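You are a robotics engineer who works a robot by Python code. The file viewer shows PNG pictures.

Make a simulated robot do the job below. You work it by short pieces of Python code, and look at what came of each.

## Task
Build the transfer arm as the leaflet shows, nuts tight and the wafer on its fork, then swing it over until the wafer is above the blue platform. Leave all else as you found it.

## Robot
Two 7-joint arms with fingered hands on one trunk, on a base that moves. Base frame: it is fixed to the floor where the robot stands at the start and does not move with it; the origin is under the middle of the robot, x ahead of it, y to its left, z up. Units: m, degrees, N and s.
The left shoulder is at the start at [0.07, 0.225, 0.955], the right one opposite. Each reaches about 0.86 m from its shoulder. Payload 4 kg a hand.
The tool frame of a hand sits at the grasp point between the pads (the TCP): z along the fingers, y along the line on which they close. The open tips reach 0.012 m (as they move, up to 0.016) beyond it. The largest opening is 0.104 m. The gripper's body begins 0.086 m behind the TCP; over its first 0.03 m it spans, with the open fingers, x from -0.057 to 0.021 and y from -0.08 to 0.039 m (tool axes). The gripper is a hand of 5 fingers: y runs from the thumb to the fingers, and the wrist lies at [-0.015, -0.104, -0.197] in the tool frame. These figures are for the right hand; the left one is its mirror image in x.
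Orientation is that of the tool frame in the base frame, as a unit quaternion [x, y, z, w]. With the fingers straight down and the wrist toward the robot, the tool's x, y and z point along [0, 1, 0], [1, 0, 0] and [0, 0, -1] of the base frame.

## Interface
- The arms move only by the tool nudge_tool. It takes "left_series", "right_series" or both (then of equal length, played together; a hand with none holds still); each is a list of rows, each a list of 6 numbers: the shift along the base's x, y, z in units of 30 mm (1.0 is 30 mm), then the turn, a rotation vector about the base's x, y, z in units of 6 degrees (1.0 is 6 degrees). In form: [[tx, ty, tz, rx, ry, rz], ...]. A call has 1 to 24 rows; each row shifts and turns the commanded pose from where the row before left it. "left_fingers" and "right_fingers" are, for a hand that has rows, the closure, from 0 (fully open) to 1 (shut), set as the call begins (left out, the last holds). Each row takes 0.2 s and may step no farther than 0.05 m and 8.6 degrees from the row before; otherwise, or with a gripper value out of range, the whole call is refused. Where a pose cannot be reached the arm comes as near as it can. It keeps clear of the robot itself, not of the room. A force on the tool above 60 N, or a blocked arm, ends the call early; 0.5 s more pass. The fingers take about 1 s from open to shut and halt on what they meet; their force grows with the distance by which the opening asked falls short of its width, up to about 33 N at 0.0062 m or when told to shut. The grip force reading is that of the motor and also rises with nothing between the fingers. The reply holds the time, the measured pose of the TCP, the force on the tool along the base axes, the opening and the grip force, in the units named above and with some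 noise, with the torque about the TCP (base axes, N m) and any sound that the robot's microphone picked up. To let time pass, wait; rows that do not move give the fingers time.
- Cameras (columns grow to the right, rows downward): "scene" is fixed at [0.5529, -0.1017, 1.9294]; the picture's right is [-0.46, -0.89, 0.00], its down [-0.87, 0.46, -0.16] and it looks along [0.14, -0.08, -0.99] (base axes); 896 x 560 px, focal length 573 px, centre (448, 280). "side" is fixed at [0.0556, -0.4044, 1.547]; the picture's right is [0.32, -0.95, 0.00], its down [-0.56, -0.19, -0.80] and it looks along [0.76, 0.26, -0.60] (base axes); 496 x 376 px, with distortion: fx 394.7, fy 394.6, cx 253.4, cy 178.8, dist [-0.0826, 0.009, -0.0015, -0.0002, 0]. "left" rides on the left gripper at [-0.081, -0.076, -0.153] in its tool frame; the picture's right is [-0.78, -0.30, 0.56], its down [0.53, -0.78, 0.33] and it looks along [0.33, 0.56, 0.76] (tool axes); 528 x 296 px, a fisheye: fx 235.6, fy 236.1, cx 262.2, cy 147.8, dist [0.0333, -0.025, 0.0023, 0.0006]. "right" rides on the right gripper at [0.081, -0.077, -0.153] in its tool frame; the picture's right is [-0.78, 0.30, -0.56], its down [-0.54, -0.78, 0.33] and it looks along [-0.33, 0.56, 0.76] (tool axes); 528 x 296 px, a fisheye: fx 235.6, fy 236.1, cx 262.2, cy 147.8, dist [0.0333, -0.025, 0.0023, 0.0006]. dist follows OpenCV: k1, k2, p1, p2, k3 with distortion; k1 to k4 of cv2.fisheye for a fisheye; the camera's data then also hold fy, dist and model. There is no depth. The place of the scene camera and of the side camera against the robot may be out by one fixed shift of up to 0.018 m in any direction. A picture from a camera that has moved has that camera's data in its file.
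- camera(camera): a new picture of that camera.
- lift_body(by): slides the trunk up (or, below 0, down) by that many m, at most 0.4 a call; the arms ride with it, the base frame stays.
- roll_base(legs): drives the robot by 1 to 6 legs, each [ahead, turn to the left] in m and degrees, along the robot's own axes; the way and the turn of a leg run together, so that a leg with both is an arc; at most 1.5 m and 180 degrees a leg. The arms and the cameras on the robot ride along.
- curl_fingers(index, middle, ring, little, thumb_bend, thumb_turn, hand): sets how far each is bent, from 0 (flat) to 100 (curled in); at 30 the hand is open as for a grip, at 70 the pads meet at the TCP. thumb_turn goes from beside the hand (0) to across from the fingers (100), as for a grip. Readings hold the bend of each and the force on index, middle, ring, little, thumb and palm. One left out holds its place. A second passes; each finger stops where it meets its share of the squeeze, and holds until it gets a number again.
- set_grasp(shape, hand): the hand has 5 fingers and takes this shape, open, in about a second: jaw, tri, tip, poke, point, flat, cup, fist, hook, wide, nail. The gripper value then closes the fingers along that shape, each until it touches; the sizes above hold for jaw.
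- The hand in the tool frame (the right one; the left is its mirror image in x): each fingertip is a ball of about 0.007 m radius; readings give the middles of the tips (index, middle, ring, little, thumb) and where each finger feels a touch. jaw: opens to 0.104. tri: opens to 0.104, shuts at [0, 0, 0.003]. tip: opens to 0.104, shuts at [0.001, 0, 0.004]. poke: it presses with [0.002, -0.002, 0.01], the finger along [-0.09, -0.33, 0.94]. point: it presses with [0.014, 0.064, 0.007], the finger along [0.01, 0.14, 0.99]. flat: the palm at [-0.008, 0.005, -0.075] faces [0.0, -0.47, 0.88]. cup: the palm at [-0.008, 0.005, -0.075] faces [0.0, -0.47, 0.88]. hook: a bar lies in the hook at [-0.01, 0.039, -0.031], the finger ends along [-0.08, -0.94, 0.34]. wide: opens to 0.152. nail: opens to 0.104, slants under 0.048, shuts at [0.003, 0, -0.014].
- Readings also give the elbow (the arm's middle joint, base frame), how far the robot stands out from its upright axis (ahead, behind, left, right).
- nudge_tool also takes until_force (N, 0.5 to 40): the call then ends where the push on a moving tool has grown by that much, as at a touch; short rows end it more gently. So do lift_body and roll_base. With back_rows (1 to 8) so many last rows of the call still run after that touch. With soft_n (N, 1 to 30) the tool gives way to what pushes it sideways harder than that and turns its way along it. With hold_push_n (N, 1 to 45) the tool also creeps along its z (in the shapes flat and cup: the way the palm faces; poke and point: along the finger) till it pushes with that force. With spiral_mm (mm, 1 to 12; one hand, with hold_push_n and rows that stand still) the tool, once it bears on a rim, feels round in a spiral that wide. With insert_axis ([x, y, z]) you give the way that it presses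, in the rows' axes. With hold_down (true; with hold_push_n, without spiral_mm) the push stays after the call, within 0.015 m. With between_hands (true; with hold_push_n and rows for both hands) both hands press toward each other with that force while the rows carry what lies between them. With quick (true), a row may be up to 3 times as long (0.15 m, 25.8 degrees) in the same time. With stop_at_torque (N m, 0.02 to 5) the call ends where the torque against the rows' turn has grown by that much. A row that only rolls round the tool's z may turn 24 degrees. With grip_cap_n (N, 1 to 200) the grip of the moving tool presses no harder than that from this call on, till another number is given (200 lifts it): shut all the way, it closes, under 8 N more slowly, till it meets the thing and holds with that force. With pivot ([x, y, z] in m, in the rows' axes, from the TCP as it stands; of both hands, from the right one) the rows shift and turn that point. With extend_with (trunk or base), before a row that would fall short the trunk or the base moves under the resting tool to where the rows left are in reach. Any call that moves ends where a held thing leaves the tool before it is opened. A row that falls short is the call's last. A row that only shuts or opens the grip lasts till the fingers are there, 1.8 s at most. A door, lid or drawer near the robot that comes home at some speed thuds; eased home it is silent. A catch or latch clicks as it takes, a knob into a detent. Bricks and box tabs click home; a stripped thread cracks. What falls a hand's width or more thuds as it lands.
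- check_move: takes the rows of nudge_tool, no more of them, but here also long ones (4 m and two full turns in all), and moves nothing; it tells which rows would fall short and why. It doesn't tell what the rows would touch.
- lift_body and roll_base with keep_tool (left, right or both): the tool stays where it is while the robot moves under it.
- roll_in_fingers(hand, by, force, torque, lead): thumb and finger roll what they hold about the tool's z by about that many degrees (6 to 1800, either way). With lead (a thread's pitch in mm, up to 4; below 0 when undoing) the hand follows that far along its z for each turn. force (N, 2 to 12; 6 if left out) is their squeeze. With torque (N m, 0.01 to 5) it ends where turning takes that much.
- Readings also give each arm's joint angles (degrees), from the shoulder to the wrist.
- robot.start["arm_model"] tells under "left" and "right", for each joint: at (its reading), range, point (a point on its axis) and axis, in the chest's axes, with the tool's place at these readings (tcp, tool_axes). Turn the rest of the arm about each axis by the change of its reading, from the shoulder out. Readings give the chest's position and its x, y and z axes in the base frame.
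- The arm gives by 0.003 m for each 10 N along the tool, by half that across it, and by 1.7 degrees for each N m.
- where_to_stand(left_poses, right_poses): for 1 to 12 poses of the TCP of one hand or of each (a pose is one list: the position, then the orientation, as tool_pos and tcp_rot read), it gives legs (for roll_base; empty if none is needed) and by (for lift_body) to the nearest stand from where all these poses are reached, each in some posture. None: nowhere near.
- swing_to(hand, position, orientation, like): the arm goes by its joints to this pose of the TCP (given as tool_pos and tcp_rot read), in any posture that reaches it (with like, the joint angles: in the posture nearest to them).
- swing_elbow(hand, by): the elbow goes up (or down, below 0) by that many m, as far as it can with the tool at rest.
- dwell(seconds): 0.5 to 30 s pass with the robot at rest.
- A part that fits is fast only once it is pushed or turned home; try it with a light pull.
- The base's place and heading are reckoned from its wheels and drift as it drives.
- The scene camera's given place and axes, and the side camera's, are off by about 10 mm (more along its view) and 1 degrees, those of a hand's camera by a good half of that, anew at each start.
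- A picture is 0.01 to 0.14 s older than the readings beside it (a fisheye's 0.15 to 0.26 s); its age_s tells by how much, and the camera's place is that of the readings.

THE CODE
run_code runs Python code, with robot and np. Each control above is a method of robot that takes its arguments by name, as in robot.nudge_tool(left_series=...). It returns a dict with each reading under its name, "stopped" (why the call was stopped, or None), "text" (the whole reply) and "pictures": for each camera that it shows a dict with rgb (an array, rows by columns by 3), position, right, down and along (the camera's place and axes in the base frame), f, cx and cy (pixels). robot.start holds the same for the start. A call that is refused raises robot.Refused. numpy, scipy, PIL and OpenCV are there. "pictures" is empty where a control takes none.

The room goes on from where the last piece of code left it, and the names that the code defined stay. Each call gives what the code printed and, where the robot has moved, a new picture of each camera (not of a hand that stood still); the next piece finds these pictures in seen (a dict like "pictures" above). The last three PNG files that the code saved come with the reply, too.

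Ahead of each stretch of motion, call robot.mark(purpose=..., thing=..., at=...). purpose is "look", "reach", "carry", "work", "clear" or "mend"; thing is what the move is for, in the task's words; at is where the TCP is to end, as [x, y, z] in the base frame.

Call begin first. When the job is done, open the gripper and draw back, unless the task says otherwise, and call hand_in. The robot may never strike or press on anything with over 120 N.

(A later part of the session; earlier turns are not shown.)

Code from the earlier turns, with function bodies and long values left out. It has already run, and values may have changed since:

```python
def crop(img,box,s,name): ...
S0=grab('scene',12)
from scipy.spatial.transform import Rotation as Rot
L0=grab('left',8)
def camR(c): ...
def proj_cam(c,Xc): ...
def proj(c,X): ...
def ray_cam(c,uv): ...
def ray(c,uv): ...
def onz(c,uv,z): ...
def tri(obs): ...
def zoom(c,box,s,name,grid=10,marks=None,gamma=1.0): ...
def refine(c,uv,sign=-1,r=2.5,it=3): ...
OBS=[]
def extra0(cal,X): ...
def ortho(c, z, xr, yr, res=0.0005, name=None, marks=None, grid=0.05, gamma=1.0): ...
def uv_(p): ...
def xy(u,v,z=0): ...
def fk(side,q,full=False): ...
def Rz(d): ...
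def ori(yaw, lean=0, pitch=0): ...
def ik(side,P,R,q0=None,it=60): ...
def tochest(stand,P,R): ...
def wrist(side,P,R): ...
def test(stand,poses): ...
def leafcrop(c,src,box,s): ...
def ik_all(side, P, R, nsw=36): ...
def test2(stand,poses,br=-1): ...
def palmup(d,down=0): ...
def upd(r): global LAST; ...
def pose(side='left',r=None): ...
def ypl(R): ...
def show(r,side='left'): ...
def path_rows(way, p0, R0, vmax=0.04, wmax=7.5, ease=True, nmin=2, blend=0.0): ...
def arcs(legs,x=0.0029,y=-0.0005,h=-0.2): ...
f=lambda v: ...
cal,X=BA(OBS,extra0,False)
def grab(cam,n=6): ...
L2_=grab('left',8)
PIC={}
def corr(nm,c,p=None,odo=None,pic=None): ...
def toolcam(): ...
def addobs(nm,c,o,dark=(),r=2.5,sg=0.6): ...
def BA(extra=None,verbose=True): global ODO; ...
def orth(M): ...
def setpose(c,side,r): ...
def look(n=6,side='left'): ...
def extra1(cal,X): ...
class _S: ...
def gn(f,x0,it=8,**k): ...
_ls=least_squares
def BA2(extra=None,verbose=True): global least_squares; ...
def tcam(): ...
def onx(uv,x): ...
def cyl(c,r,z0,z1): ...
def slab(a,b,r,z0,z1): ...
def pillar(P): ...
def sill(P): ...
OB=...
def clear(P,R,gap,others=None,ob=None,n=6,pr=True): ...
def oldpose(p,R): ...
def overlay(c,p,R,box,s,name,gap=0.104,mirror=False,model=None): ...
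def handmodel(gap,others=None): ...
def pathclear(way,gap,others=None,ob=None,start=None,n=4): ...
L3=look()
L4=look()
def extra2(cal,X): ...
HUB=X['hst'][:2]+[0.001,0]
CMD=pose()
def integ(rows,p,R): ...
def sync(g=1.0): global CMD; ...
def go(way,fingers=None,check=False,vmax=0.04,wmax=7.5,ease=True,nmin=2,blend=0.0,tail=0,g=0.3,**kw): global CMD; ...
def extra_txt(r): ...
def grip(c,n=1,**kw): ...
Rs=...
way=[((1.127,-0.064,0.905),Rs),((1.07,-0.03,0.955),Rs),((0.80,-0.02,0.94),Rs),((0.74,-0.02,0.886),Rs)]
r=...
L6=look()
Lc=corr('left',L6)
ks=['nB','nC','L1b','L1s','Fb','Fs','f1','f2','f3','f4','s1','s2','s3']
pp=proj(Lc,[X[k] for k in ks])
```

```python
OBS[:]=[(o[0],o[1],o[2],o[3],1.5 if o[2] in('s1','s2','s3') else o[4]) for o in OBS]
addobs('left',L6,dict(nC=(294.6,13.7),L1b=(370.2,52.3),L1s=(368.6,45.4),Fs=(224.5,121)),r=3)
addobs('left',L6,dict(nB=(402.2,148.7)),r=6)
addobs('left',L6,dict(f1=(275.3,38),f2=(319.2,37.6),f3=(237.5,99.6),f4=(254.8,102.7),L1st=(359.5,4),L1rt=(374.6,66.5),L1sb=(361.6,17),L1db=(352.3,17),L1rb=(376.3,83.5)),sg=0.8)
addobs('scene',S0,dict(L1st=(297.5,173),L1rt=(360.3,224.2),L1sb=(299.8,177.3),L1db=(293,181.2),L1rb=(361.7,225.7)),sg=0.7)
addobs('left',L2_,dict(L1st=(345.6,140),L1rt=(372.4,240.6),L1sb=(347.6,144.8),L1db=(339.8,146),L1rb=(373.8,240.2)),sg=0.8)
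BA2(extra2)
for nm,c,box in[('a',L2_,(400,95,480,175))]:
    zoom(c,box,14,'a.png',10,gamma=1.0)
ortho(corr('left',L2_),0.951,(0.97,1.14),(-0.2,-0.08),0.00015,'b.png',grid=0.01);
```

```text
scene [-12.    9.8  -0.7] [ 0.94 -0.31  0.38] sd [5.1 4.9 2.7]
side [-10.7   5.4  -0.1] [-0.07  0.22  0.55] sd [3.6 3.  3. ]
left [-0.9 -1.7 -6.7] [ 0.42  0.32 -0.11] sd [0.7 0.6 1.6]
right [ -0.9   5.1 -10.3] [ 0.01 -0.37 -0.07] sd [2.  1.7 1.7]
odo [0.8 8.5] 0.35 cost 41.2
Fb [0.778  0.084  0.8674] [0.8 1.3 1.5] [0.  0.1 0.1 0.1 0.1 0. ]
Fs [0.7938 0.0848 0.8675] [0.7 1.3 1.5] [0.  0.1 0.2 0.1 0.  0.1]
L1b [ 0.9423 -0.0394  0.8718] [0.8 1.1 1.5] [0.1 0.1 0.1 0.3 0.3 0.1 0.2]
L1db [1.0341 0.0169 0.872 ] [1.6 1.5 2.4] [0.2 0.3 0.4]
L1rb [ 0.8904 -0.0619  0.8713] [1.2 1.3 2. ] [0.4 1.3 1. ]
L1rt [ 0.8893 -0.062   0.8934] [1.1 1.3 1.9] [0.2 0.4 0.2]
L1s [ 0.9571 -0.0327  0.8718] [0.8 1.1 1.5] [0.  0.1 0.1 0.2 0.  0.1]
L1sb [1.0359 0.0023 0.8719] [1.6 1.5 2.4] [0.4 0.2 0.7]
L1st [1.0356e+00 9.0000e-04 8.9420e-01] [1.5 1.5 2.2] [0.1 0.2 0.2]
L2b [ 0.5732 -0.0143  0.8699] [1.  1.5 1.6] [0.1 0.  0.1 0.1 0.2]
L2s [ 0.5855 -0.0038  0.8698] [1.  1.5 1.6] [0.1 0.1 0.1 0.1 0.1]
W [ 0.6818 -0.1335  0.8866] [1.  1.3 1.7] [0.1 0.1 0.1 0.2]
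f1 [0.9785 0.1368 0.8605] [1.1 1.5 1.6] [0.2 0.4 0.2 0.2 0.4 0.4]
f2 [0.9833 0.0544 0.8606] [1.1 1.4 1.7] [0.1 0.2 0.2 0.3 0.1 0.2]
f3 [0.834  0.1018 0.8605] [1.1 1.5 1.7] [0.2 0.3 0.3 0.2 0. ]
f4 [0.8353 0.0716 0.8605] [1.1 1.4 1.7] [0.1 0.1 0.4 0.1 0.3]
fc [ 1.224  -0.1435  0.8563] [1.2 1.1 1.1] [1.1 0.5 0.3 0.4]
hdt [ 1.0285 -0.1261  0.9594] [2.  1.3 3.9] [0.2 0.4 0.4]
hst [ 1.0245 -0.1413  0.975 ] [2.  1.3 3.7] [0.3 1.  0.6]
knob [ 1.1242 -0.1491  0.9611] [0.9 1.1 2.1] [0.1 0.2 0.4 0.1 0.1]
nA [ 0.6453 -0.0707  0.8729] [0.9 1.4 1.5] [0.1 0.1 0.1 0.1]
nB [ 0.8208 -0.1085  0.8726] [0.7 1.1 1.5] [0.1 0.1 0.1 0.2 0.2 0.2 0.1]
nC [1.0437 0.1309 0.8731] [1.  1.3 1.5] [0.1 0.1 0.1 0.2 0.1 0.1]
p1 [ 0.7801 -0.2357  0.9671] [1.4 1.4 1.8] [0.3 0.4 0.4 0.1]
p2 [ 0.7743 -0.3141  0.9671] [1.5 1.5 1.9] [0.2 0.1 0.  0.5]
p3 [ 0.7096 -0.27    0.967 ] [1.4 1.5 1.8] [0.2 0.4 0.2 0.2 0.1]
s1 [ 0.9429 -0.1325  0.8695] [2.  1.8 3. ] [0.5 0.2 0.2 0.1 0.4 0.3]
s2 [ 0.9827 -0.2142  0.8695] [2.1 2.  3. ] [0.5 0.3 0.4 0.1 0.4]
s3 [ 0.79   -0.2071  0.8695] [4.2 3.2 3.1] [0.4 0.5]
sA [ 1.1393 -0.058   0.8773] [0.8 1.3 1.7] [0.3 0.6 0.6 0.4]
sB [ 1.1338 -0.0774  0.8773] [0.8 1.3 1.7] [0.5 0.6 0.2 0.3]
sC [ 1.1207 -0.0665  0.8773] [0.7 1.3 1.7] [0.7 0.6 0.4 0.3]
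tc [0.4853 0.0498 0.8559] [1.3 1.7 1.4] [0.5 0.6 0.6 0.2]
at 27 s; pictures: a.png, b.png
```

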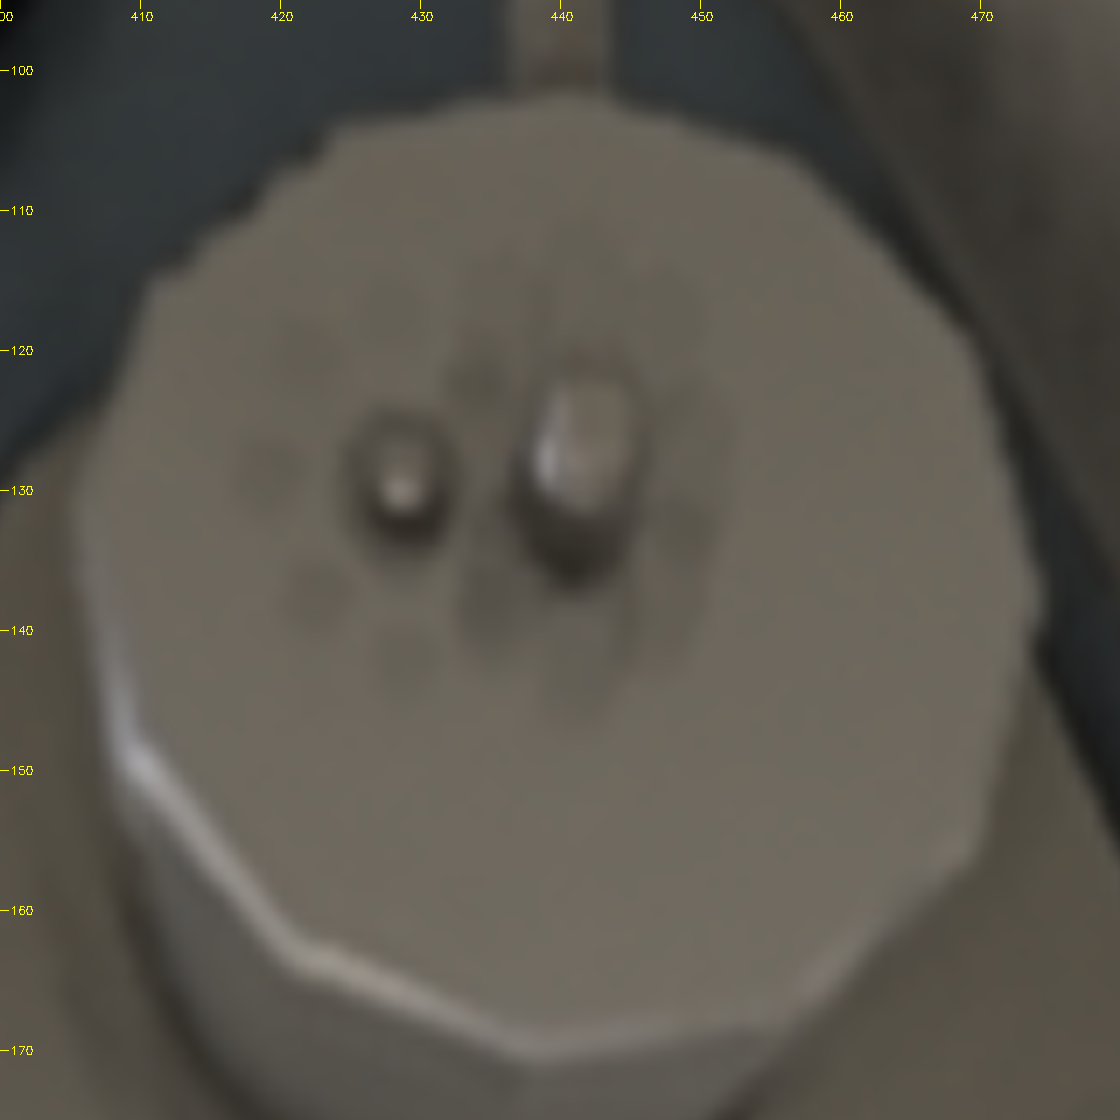

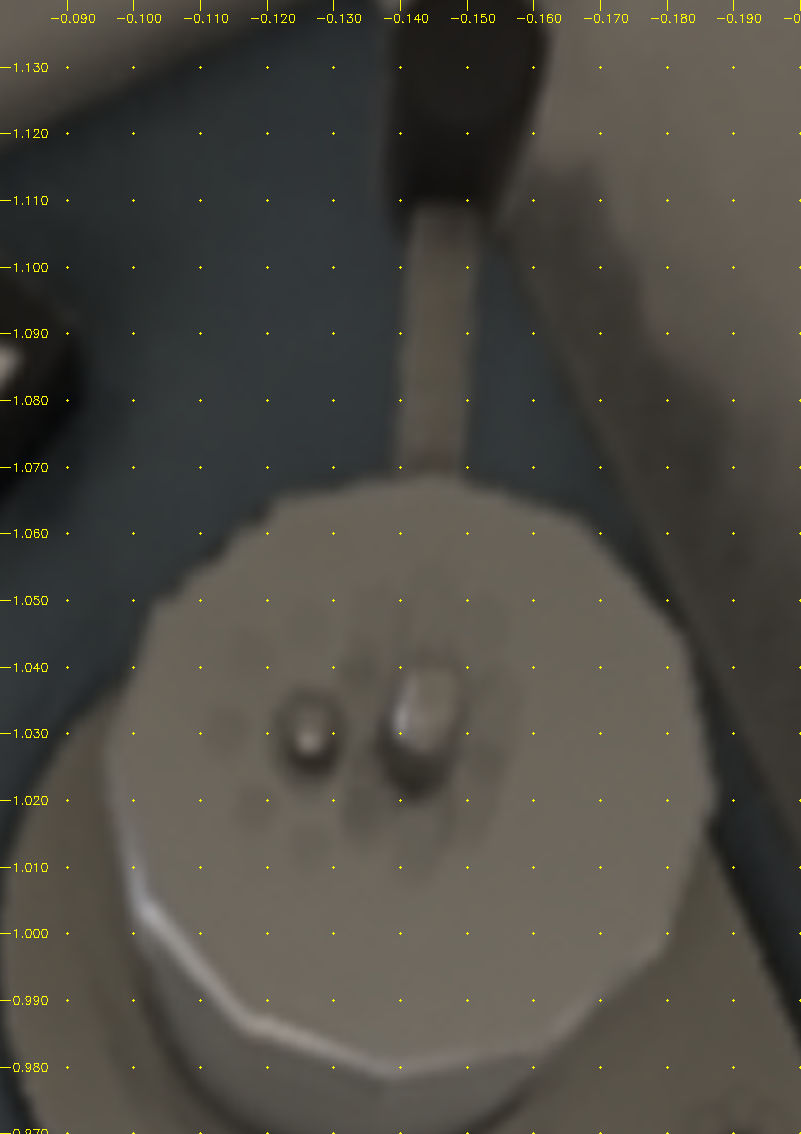

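```python
ZT=0.8565; HUB=np.array([1.0245,-0.1415])
def dirv(d): return np.array([np.cos(np.radians(d)),np.sin(np.radians(d)),0])
a1=23.8; G1=np.array([*(X['L1b']+0.009*dirv(a1))[:2],ZT+0.0138]); Rg=ori(a1-90)
clear(G1,Rg,0.064)
way=[(CMD[0]+[0,0,0.035],CMD[1]),((0.80,-0.02,0.945),ori(20,7,4)),((0.93,-0.03,0.945),ori(-55)),(G1+[0,0,0.04],Rg)]
rr=go(way,check=True)
if 'every row' in rr['text']:
    robot.mark(purpose="clear",thing="sensor",at=(CMD[0]+[0,0,0.035]).tolist())
    grip(0.62)
    robot.mark(purpose="reach",thing="long link",at=G1.tolist())
    r=go(way,fingers=0.385,blend=1.0,tail=1,wmax=8)
    L7=look(); Lc=corr('left',L7)
    ks=['nB','L1b','L1s','L1rt','L1rb','s1','s2','s3','hst','hdt']
    pp=proj(Lc,[X[k] for k in ks]); print(dict(zip(ks,np.round(pp,1).tolist())))
    zoom(L7,(150,0,450,296),5,'a.png',20,marks=pp,gamma=0.7)
```

```text
[(2.8, 'table', 'idxtip'), (4.9, 'plate', 'midDIP'), (15.8, 'hub', 'midPIP'), (56.8, 'hstud', 'midPIP'), (58.1, 'lever', 'midPIP'), (126.2, 'knob', 'litPIP')]
19 rows: every row is in reach
left fingertips at the last pose, as now bent (base frame): [[0.952, -0.055, 0.904], [0.968, -0.049, 0.905], [0.979, -0.035, 0.91], [0.995, -0.031, 0.922], [0.942, -0.018, 0.907]]
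t 28.3 stop: None | pos [ 0.7383 -0.0204  0.8743] yaw/lean/pitch [52.55 14.39  8.19] F [0.5, 0.1, 1.0] M [-0.02, 0.01, 0.03] gap 0.0402 grip 0.1
   q [30.8, 63.4, -92.0, 130.6, 1.4, -106.7, 160.2] elbow [0.6625, 0.1953, 1.1665] ff [0.0, 0.0, 0.1, 0.0, 0.8, 0.0] chest z 1.3124
   tips [[-0.006, 0.0272, 0.0047], [0.0116, 0.0269, 0.0035], [0.0272, 0.0272, -0.0001], [0.043, 0.028, -0.0116], [-0.0006, -0.0283, 0.0026]]
   > left_mean force: [-0.02, 0.09, 0.85]
   > left_touch: [-, -, -, -, [0.0045, -0.03, 0.0104]]
   > left joints allow a turn about the tool's z of: [130.0, -30.0]
t 32.4 stop: None | pos [ 0.9514 -0.0356  0.9084] yaw/lean/pitch [-66.57  -0.2    0.16] F [-0.6, -0.4, -0.6] M [-0.01, -0.03, 0.03] gap 0.0623 grip 0.2
   q [52.9, 72.1, -79.3, 82.8, 113.7, -35.8, -53.1] elbow [0.6853, 0.2115, 1.2443] ff [0.1, 0.1, 0.0, 0.0, 0.0, 0.1] chest z 1.3125
   meas-cmd mm [ 0.9  0.2 -1.9] deg [-0.06 -0.25 -0.37]
   > left joints allow a turn about the tool's z of: [130.0, -10.0]
{'nB': [410.0, 100.6], 'L1b': [291.4, 195.9], 'L1s': [277.7, 204.0], 'L1rt': [337.9, 156.6], 'L1rb': [343.8, 164.6], 's1': [291.1, 111.2], 's2': [263.3, 67.7], 's3': [408.5, 23.1], 'hst': [168.9, 79.8], 'hdt': [174.9, 100.4]}
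at 32 s; pictures: scene, left, side, a.png
```

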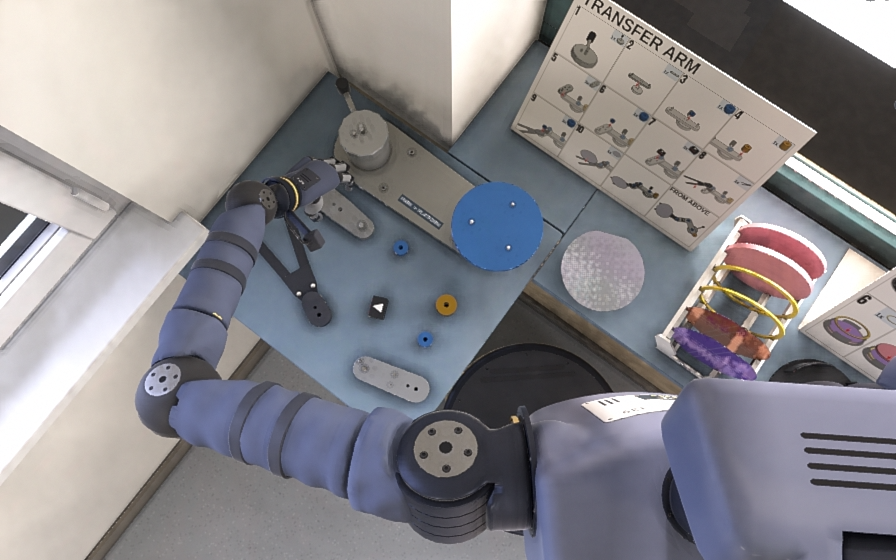

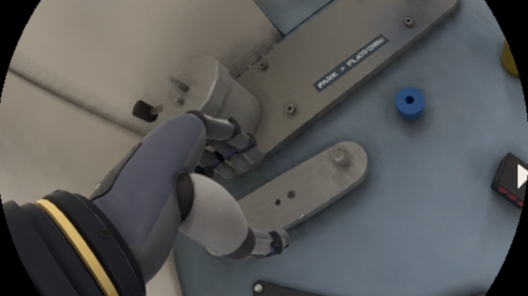

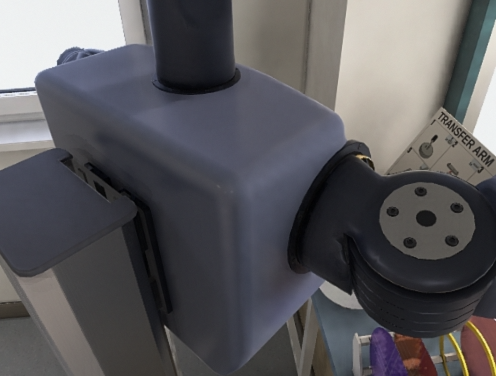

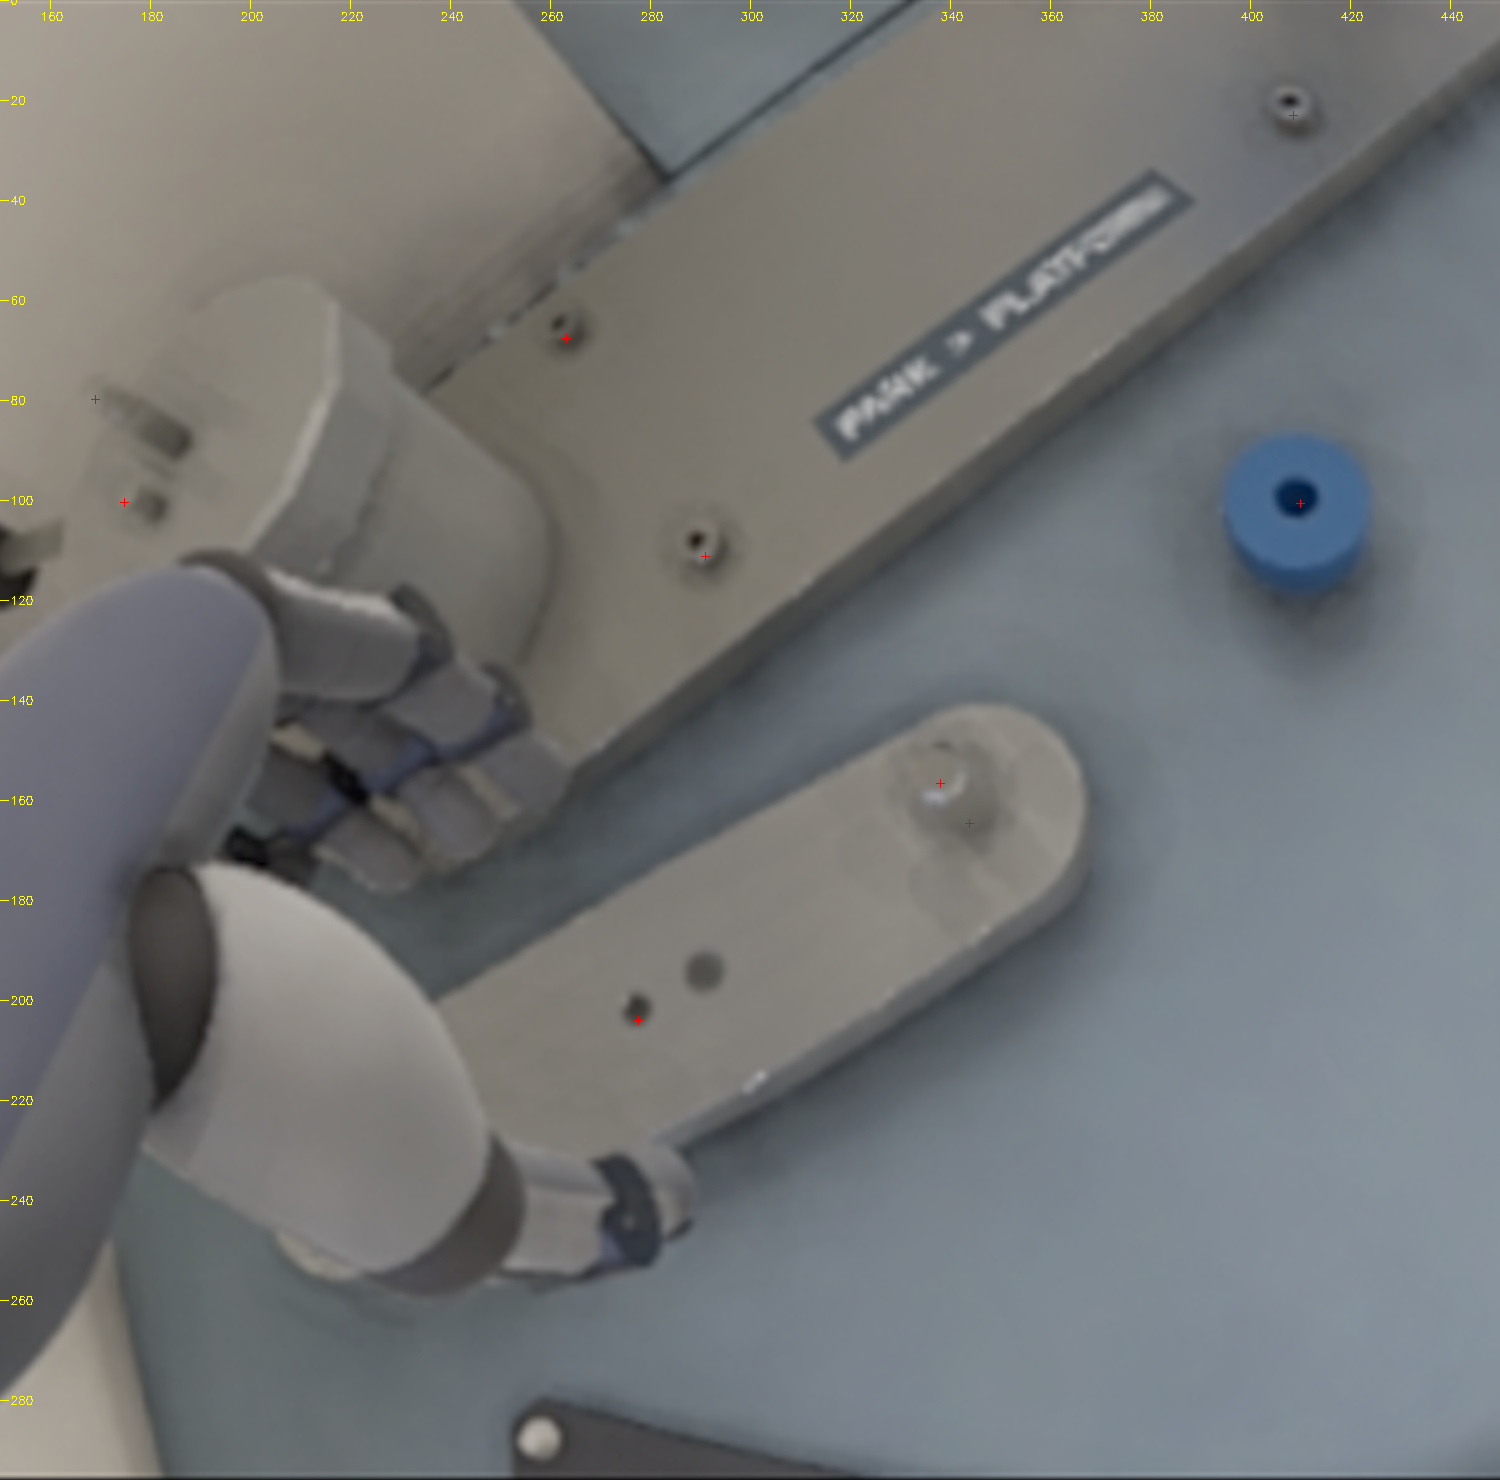

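```python
addobs('left',L7,dict(L1b=(290.8,194.3),L1s=(277.4,201.9)),r=5)
addobs('left',L7,dict(nB=(409.3,99.3)),r=5.5)
addobs('left',L7,dict(f2=(257.8,287.5)),sg=0.8)
BA2(extra2,['L1b','L1s','nB','nC','tc'])
def fit12(obs,x0):
    def verts(x): return np.array([[x[0]+x[3]*np.cos(np.radians(x[4]+30*k)),x[1]+x[3]*np.sin(np.radians(x[4]+30*k)),x[2]] for k in range(12)])
    def f(x):
        r=[]
        for c,pts in obs:
            pr=proj(c,verts(x))
            for q in pts: r+=list(pr[np.argmin(np.linalg.norm(pr-q,axis=1))]-q)
        return np.array(r)
    s=_ls(f,x0,x_scale=[1e-3,1e-3,1e-3,1e-3,1],loss='soft_l1'); print(np.round(s.x,4),np.round(f(s.x),1)); return s.x
hx=fit12([(corr('left',L2_),[(405.3,131),(409.3,149.5),(421.5,163.7),(438.3,170.3),(456,168),(469.5,156),(474.5,137.5),(469.5,119),(457,106.3),(440.5,101.5),(423.5,104),(410.7,115.3)]),(corr('left',L7),[(216.8,60.5),(216.5,77),(208.5,98.5)]),(corr('scene',S0),[(337.8,130),(347,151),(360,155.5),(372.5,153.5),(382,146.5)])],[1.0245,-0.1415,0.951,0.046,85.4])
Lc=corr('left',L7); print(onz(Lc,(185,88),hx[2]),onz(Lc,(181,101.7),hx[2]))
zs=X['L1b'][2]
e1=[onz(Lc,q,zs) for q in[(240,198.5),(300,163.5),(332,145)]]; e2=[onz(Lc,q,zs) for q in[(278,227),(310,210),(350,184)]]
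nrm=dirv(a1+90); print([round((q-X['L1b'])@nrm,4) for q in e1+e2])
zoom(L7,(150,45,240,125),13,'a.png',10,marks=proj(Lc,[[hx[0],hx[1],hx[2]+h] for h in(0,0.01,0.02,0.025,0.03)]+[hx[:3]+0.016*dirv(hx[4])+[0,0,h] for h in(0,0.005,0.01)]));
```

```text
scene [-11.8  10.6  -1.5] [ 0.98 -0.28  0.35] sd [5.  4.9 2.6]
side [-10.5   5.4  -1.1] [-0.06  0.23  0.5 ] sd [3.6 3.  2.8]
left [-1.  -1.8 -7.9] [ 0.41  0.36 -0.13] sd [0.6 0.6 0.9]
right [ -0.3   5.7 -11. ] [ 0.03 -0.35 -0.09] sd [1.9 1.6 1.5]
odo [1.1 8.5] 0.31 cost 43.1
L1b [ 0.9422 -0.0403  0.8727] [0.6 0.5 1. ] [0.1 0.1 0.1 0.3 0.3 0.2 0.1 0.1]
L1s [ 0.9567 -0.0339  0.8729] [0.6 0.5 1. ] [0.1 0.2 0.1 0.1 0.1 0.1 0.2]
nB [ 0.8206 -0.1094  0.8735] [0.5 0.5 1. ] [0.1 0.1 0.2 0.2 0.2 0.2 0.1 0.1]
nC [1.0435 0.1298 0.874 ] [0.9 0.8 1.1] [0.  0.1 0.1 0.2 0.1 0.1]
tc [0.4853 0.0491 0.8562] [1.3 1.5 1.3] [0.5 0.5 0.6 0.2]
[ 1.02430e+00 -1.42700e-01  9.50800e-01  4.57000e-02  8.62153e+01] [ 0.3  0.2 -0.5 -0.7 -0.9 -0.2 -0.1  0.4  0.4 -0.4  0.2 -1.  -0.3 -0.3
 -0.2  0.5 -0.2  0.2 -0.2 -0.4  0.4  0.3  0.6 -0.2  0.3  0.3  0.6 -0.5
 -0.6 -0.3  0.1 -0.   0.3  0.6 -0.7  0.5 -0.2  0.6  0.7 -0.1]
[ 1.02944344 -0.14747183  0.95082941] [ 1.03078139 -0.12983316  0.95082941]
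[np.float64(-0.025), np.float64(-0.0225), np.float64(-0.0205), np.float64(0.0226), np.float64(0.0226), np.float64(0.0203)]
at 32 s; pictures: a.png
```

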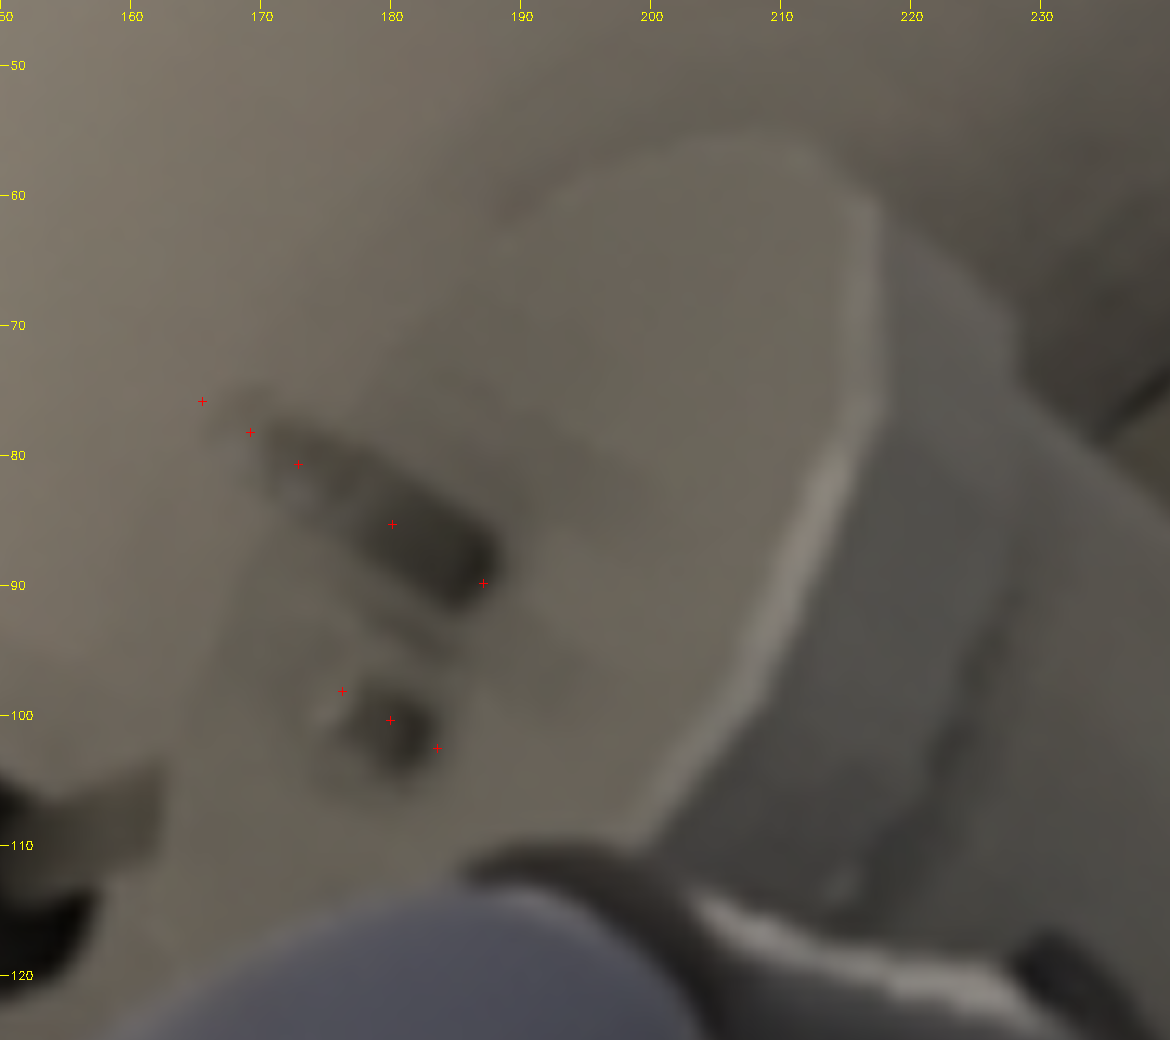

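```python
ZT=0.857; HUB=hx[:2].copy()
a1=23.5; G1=np.array([*(X['L1b']+0.009*dirv(a1))[:2],0.8712]); Rg=ori(a1-90)
r=go([(G1,Rg)],vmax=0.012,tail=1,g=0.4)
robot.mark(purpose="reach",thing="long link",at=G1.tolist())
if not r['stopped'] and max(r['left_finger forces'])<1.0:
    r=grip(1.0,grip_cap_n=28)
    L8=look(); Lc=corr('left',L8)
    ks=['nB','L1b','L1s','L1rt','L1rb']
    pp=proj(Lc,[X[k] for k in ks]); print(dict(zip(ks,np.round(pp,1).tolist())))
    zoom(L8,(190,90,430,270),6,'a.png',10,marks=pp,gamma=0.8)
```

```text
t 33.7 stop: None | pos [ 0.952  -0.0376  0.8714] yaw/lean/pitch [-66.46  -0.2    0.16] F [0.3, -0.1, -0.4] M [0.01, -0.04, -0.01] gap 0.0623 grip 0.1
   q [48.8, 68.6, -78.5, 78.3, 116.0, -33.2, -57.6] elbow [0.6924, 0.1995, 1.2228] ff [0.1, 0.1, 0.1, 0.0, 0.0, 0.0] chest z 1.3125
   meas-cmd mm [ 1.6 -0.8  0.2] deg [-0.07 -0.25  0.04]
   > left joints allow a turn about the tool's z of: [120.0, -10.0]
t 35.0 stop: None | pos [ 0.9507 -0.0365  0.8715] yaw/lean/pitch [-6.657e+01 -2.200e-01  5.000e-02] F [-0.4, -0.1, 1.0] M [-0.01, -0.01, -0.03] gap 0.0428 grip 28.2
   q [48.7, 68.7, -78.4, 78.3, 116.1, -33.3, -57.9] elbow [0.6924, 0.1995, 1.2228] ff [10.5, 4.4, 3.1, 0.0, 18.1, 0.1] chest z 1.3125
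   tips [[-0.0063, 0.0281, 0.0036], [0.0108, 0.0285, 0.0032], [0.0283, 0.0276, 0.0], [0.0434, 0.0264, -0.0122], [-0.0017, -0.0301, 0.0028]]
   > left_mean force: [-0.04, -0.03, 0.31]
   > left_touch: [[-0.0055, 0.0225, 0.0038], [0.0111, 0.0234, 0.0022], [0.0274, 0.0231, 0.0007], -, [0.0, -0.0242, 0.0028]]
   > left joints allow a turn about the tool's z of: [120.0, -10.0]
{'nB': [406.1, 76.1], 'L1b': [269.3, 187.6], 'L1s': [254.4, 196.7], 'L1rt': [320.3, 139.3], 'L1rb': [329.3, 150.5]}
at 35 s; pictures: scene, left, side, a.png
```

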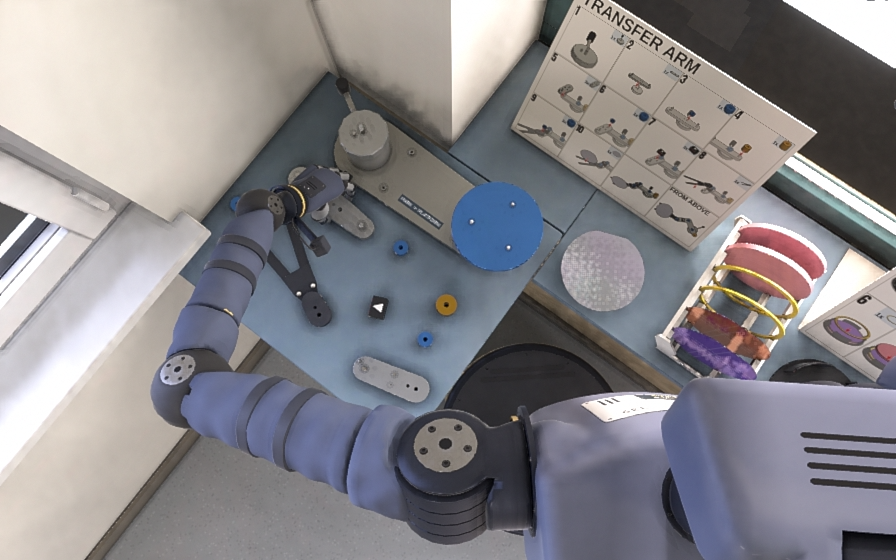

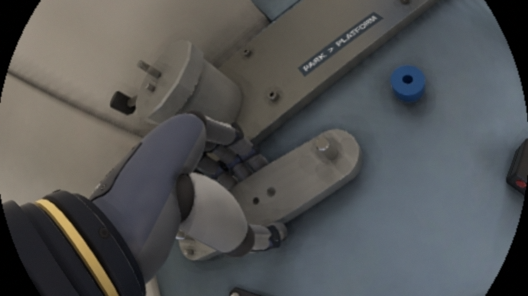

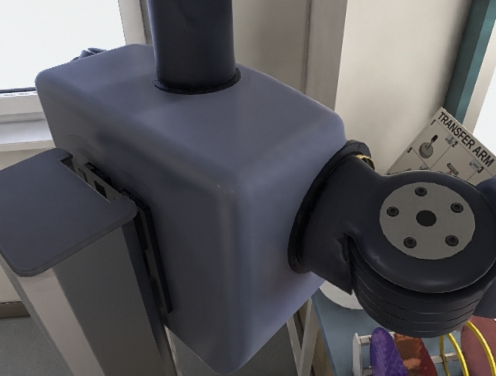

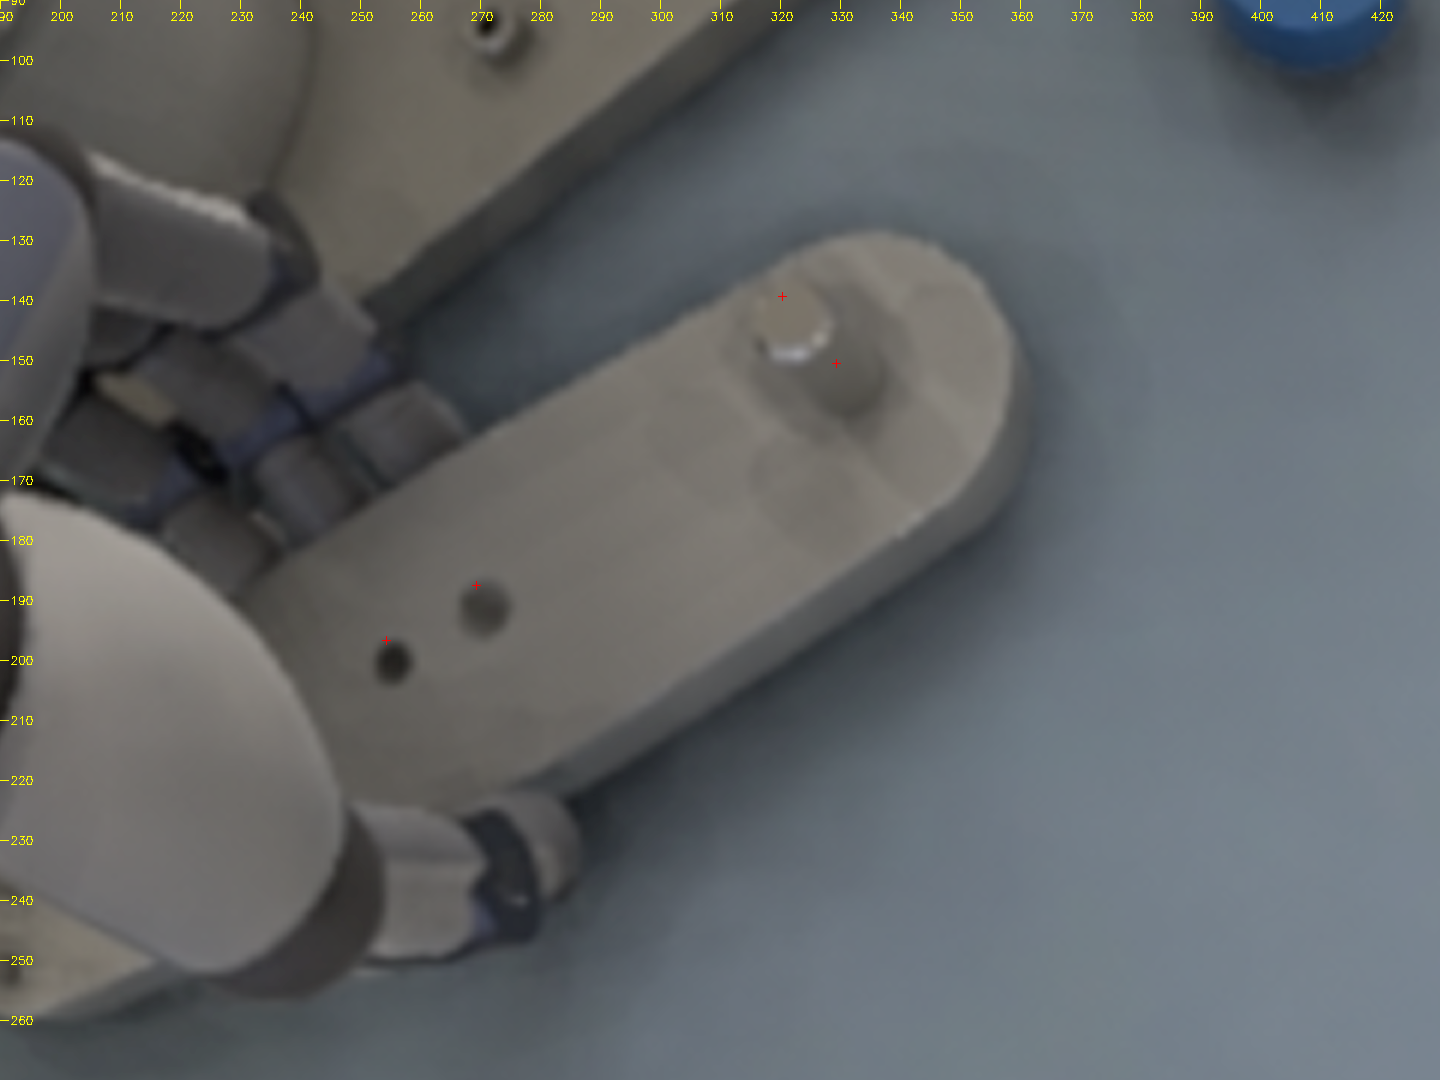

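```python
addobs('left',L8,dict(nB=(407.5,79.3)),r=6)
LP=[L0,L2_,L3,L4,L6,L7,L8]
for c in LP:
    p,R=c['tool']; print(np.round((c['raw'][0]-c['position'])*1000,1),np.round(np.degrees(Rot.from_matrix(orth(c['raw'][1])@camR(c).T).as_rotvec()),2),'| pic',np.round(PIC.get(id(c),np.zeros(6))[:3]*1000,1),np.round(np.degrees(PIC.get(id(c),np.zeros(6))[3:]),2))
def useraw(c):
    q=dict(c); q['position']=c['raw'][0]; q['right'],q['down'],q['along']=orth(c['raw'][1]).T; return corr('left',q,pic=np.zeros(6))
for c in LP[1:]:
    ob=[o for o in OBS if o[1] is c]
    print(np.round(np.mean([proj(corr('left',c,pic=np.zeros(6)),X[o[2]])[0]-o[3] for o in ob],0),1),np.round(np.mean([proj(useraw(c),X[o[2]])[0]-o[3] for o in ob],0),1))
print(refine(L8,(407.5,79.3),-1,6))
zoom(L8,(90,20,430,130),4.5,'a.png',10,marks=proj(corr('left',L8),[X['nB'],X['s1'],X['s2'],X['s3'],[*HUB,0.954],[*HUB,0.978]]),gamma=0.8);
```

```text
[ 1.7  1.1 -0.9] [-0.06  0.1   0.05] | pic [ 0.1 -0.  -0.1] [-0.01 -0.    0.03]
[-0.9 -1.5  1.2] [ 0.11 -0.04 -0.05] | pic [ 0.3 -0.   0.3] [ 0.   -0.1  -0.05]
[ 1.1 -1.7  0. ] [-0.08  0.04  0.04] | pic [-0.6  0.9  0.2] [0.15 0.06 0.02]
[ 0.  -2.2  0.5] [0.09 0.11 0.14] | pic [ 0.1 -0.6 -0.5] [-0.12  0.    0.02]
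[ 0.5 -1.4 -1.1] [ 0.08  0.11 -0.04] | pic [ 0.1 -0.2  0.1] [-0.01  0.01 -0.07]
[-0.4 -1.8  0.3] [0.06 0.06 0.14] | pic [0.  0.1 0.1] [0.01 0.01 0.05]
[-0.5 -1.5 -1.4] [ 0.01  0.03 -0.05] | pic [0. 0. 0.] [0. 0. 0.]
[ 0.1 -0.8] [-0.2 -0.9]
[-2.2 -0. ] [-4.7 -0.1]
[1.5 0.9] [-0.4 -0.4]
[ 0.4 -0.1] [-0.8 -0.9]
[-0.   0.3] [-0.3  1.7]
[-1.2 -2.9] [-1.5 -2.4]
[407.21543081  78.9856481 ]
at 35 s; pictures: a.png
```

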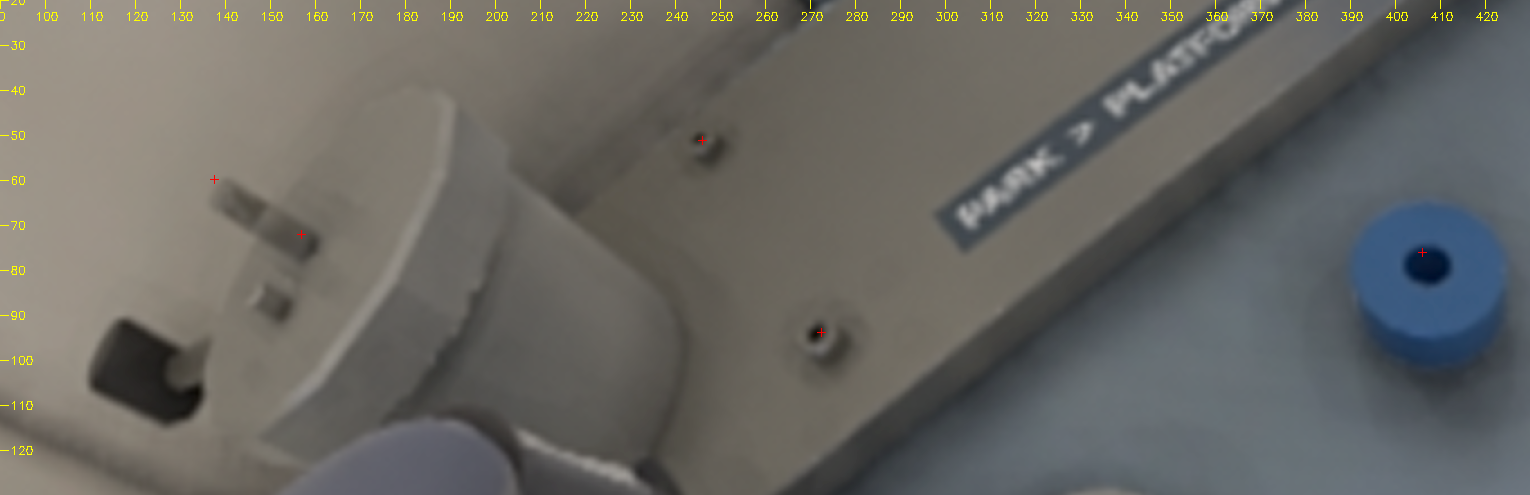

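```python
def inhand(uv,zt_):
    c=tcam(); d=ray(c,uv); return c['position']+d*(zt_-c['position'][2])/d[2]
def link_in_hand(c,ub,us,zt_,rb=5.5,rs=4.5):
    b=refine(c,ub,-1,rb); s=refine(c,us,-1,rs); B=inhand(b,zt_); S_=inhand(s,zt_)
    print('px',np.round(b,2),np.round(s,2),'hole',np.round(B,4),'spacing',round(np.linalg.norm(S_-B),4),'angle from tool x',round(np.degrees(np.arctan2(S_[1]-B[1],S_[0]-B[0])),2)); return B,S_
B,S_=link_in_hand(L8,(270.7,191.3),(255.5,200.3),-0.0015)
RP=inhand((322.3,143.3),-0.0235); print('rear pin',RP,np.degrees(np.arctan2(B[1]-RP[1],B[0]-RP[0])))
OB.update({'hub':cyl(HUB,0.046,0.8,0.954),'hstud':cyl(HUB,0.005,0.8,0.979)})
Rp=ori(86-90); Pp=np.array([*HUB,0])-Rp@B*[1,1,0]; Pp[2]=1.012
way=[(CMD[0]+[-0.003,0.004,0.06],CMD[1]),((0.965,-0.055,1.015),ori(-50)),(Pp+[0,0.005,0.008],Rp),(Pp,Rp)]
pathclear(way,0.046); rr=go(way,check=True)
if 'every row' in rr['text']:
    robot.mark(purpose="carry",thing="long link",at=[Pp[0],Pp[1],0.9685])
    r=go(way,blend=0.8,vmax=0.03,wmax=7,tail=3)
    L9=look(); Lc=corr('left',L9)
    B,S_=link_in_hand(L9,(270.7,191.3),(255.5,200.3),-0.0015)
    V=[[HUB[0]+0.0457*np.cos(np.radians(86+30*k)),HUB[1]+0.0457*np.sin(np.radians(86+30*k)),0.952] for k in range(12)]
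    zoom(L9,(190,100,430,296),6,'a.png',10,marks=proj(Lc,V+[[*HUB,0.954],[*HUB,0.978],X['knob']]),gamma=0.8)
```

```text
px [270.68 191.55] [255.43 200.43] hole [-0.0094 -0.0037 -0.0015] spacing 0.0159 angle from tool x 0.16
rear pin [-0.06681306 -0.00384539 -0.0235    ] 0.19035490853945705
[(13.2, 'table', 'idxtip', [0.95, -0.036, 0.881]), (17.4, 'plate', 'midDIP', [0.95, -0.036, 0.881]), (19.0, 'hub', 'midPIP', [0.95, -0.036, 0.881]), (30.3, 'hstud', 'thtip', [1.029, -0.134, 1.012])]
12 rows: every row is in reach
left fingertips at the last pose, as now bent (base frame): [[1.056, -0.143, 1.008], [1.057, -0.126, 1.009], [1.058, -0.109, 1.012], [1.057, -0.094, 1.024], [0.998, -0.133, 1.009]]
t 39.2 stop: None | pos [ 1.0288 -0.1346  1.011 ] yaw/lean/pitch [-4.46 -0.14 -0.49] F [-0.6, -0.3, -3.7] M [-0.05, -0.06, -0.02] gap 0.0363 grip 28.0
   q [69.7, 57.6, -79.7, 92.1, 46.7, -63.7, 62.8] elbow [0.7444, 0.1393, 1.2481] ff [14.6, 7.9, 4.6, 0.0, 26.9, 0.1] chest z 1.3137
   meas-cmd mm [ 0.2 -1.  -1. ] deg [ 0.18  0.48 -0.46]
   > left_mean force: [0.12, -0.03, -3.65]
   > left_touch: [[-0.0064, 0.0234, 0.0038], [0.0118, 0.0233, 0.0041], [0.0287, 0.0217, -0.0006], -, [0.0004, -0.0245, 0.0034]]
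   > left joints allow a turn about the tool's z of: [120.0, -120.0]
px [269.98 188.89] [255.18 198.33] hole [-0.0096 -0.0013 -0.0015] spacing 0.0158 angle from tool x -1.93
at 39 s; pictures: scene, left, side, a.png
```

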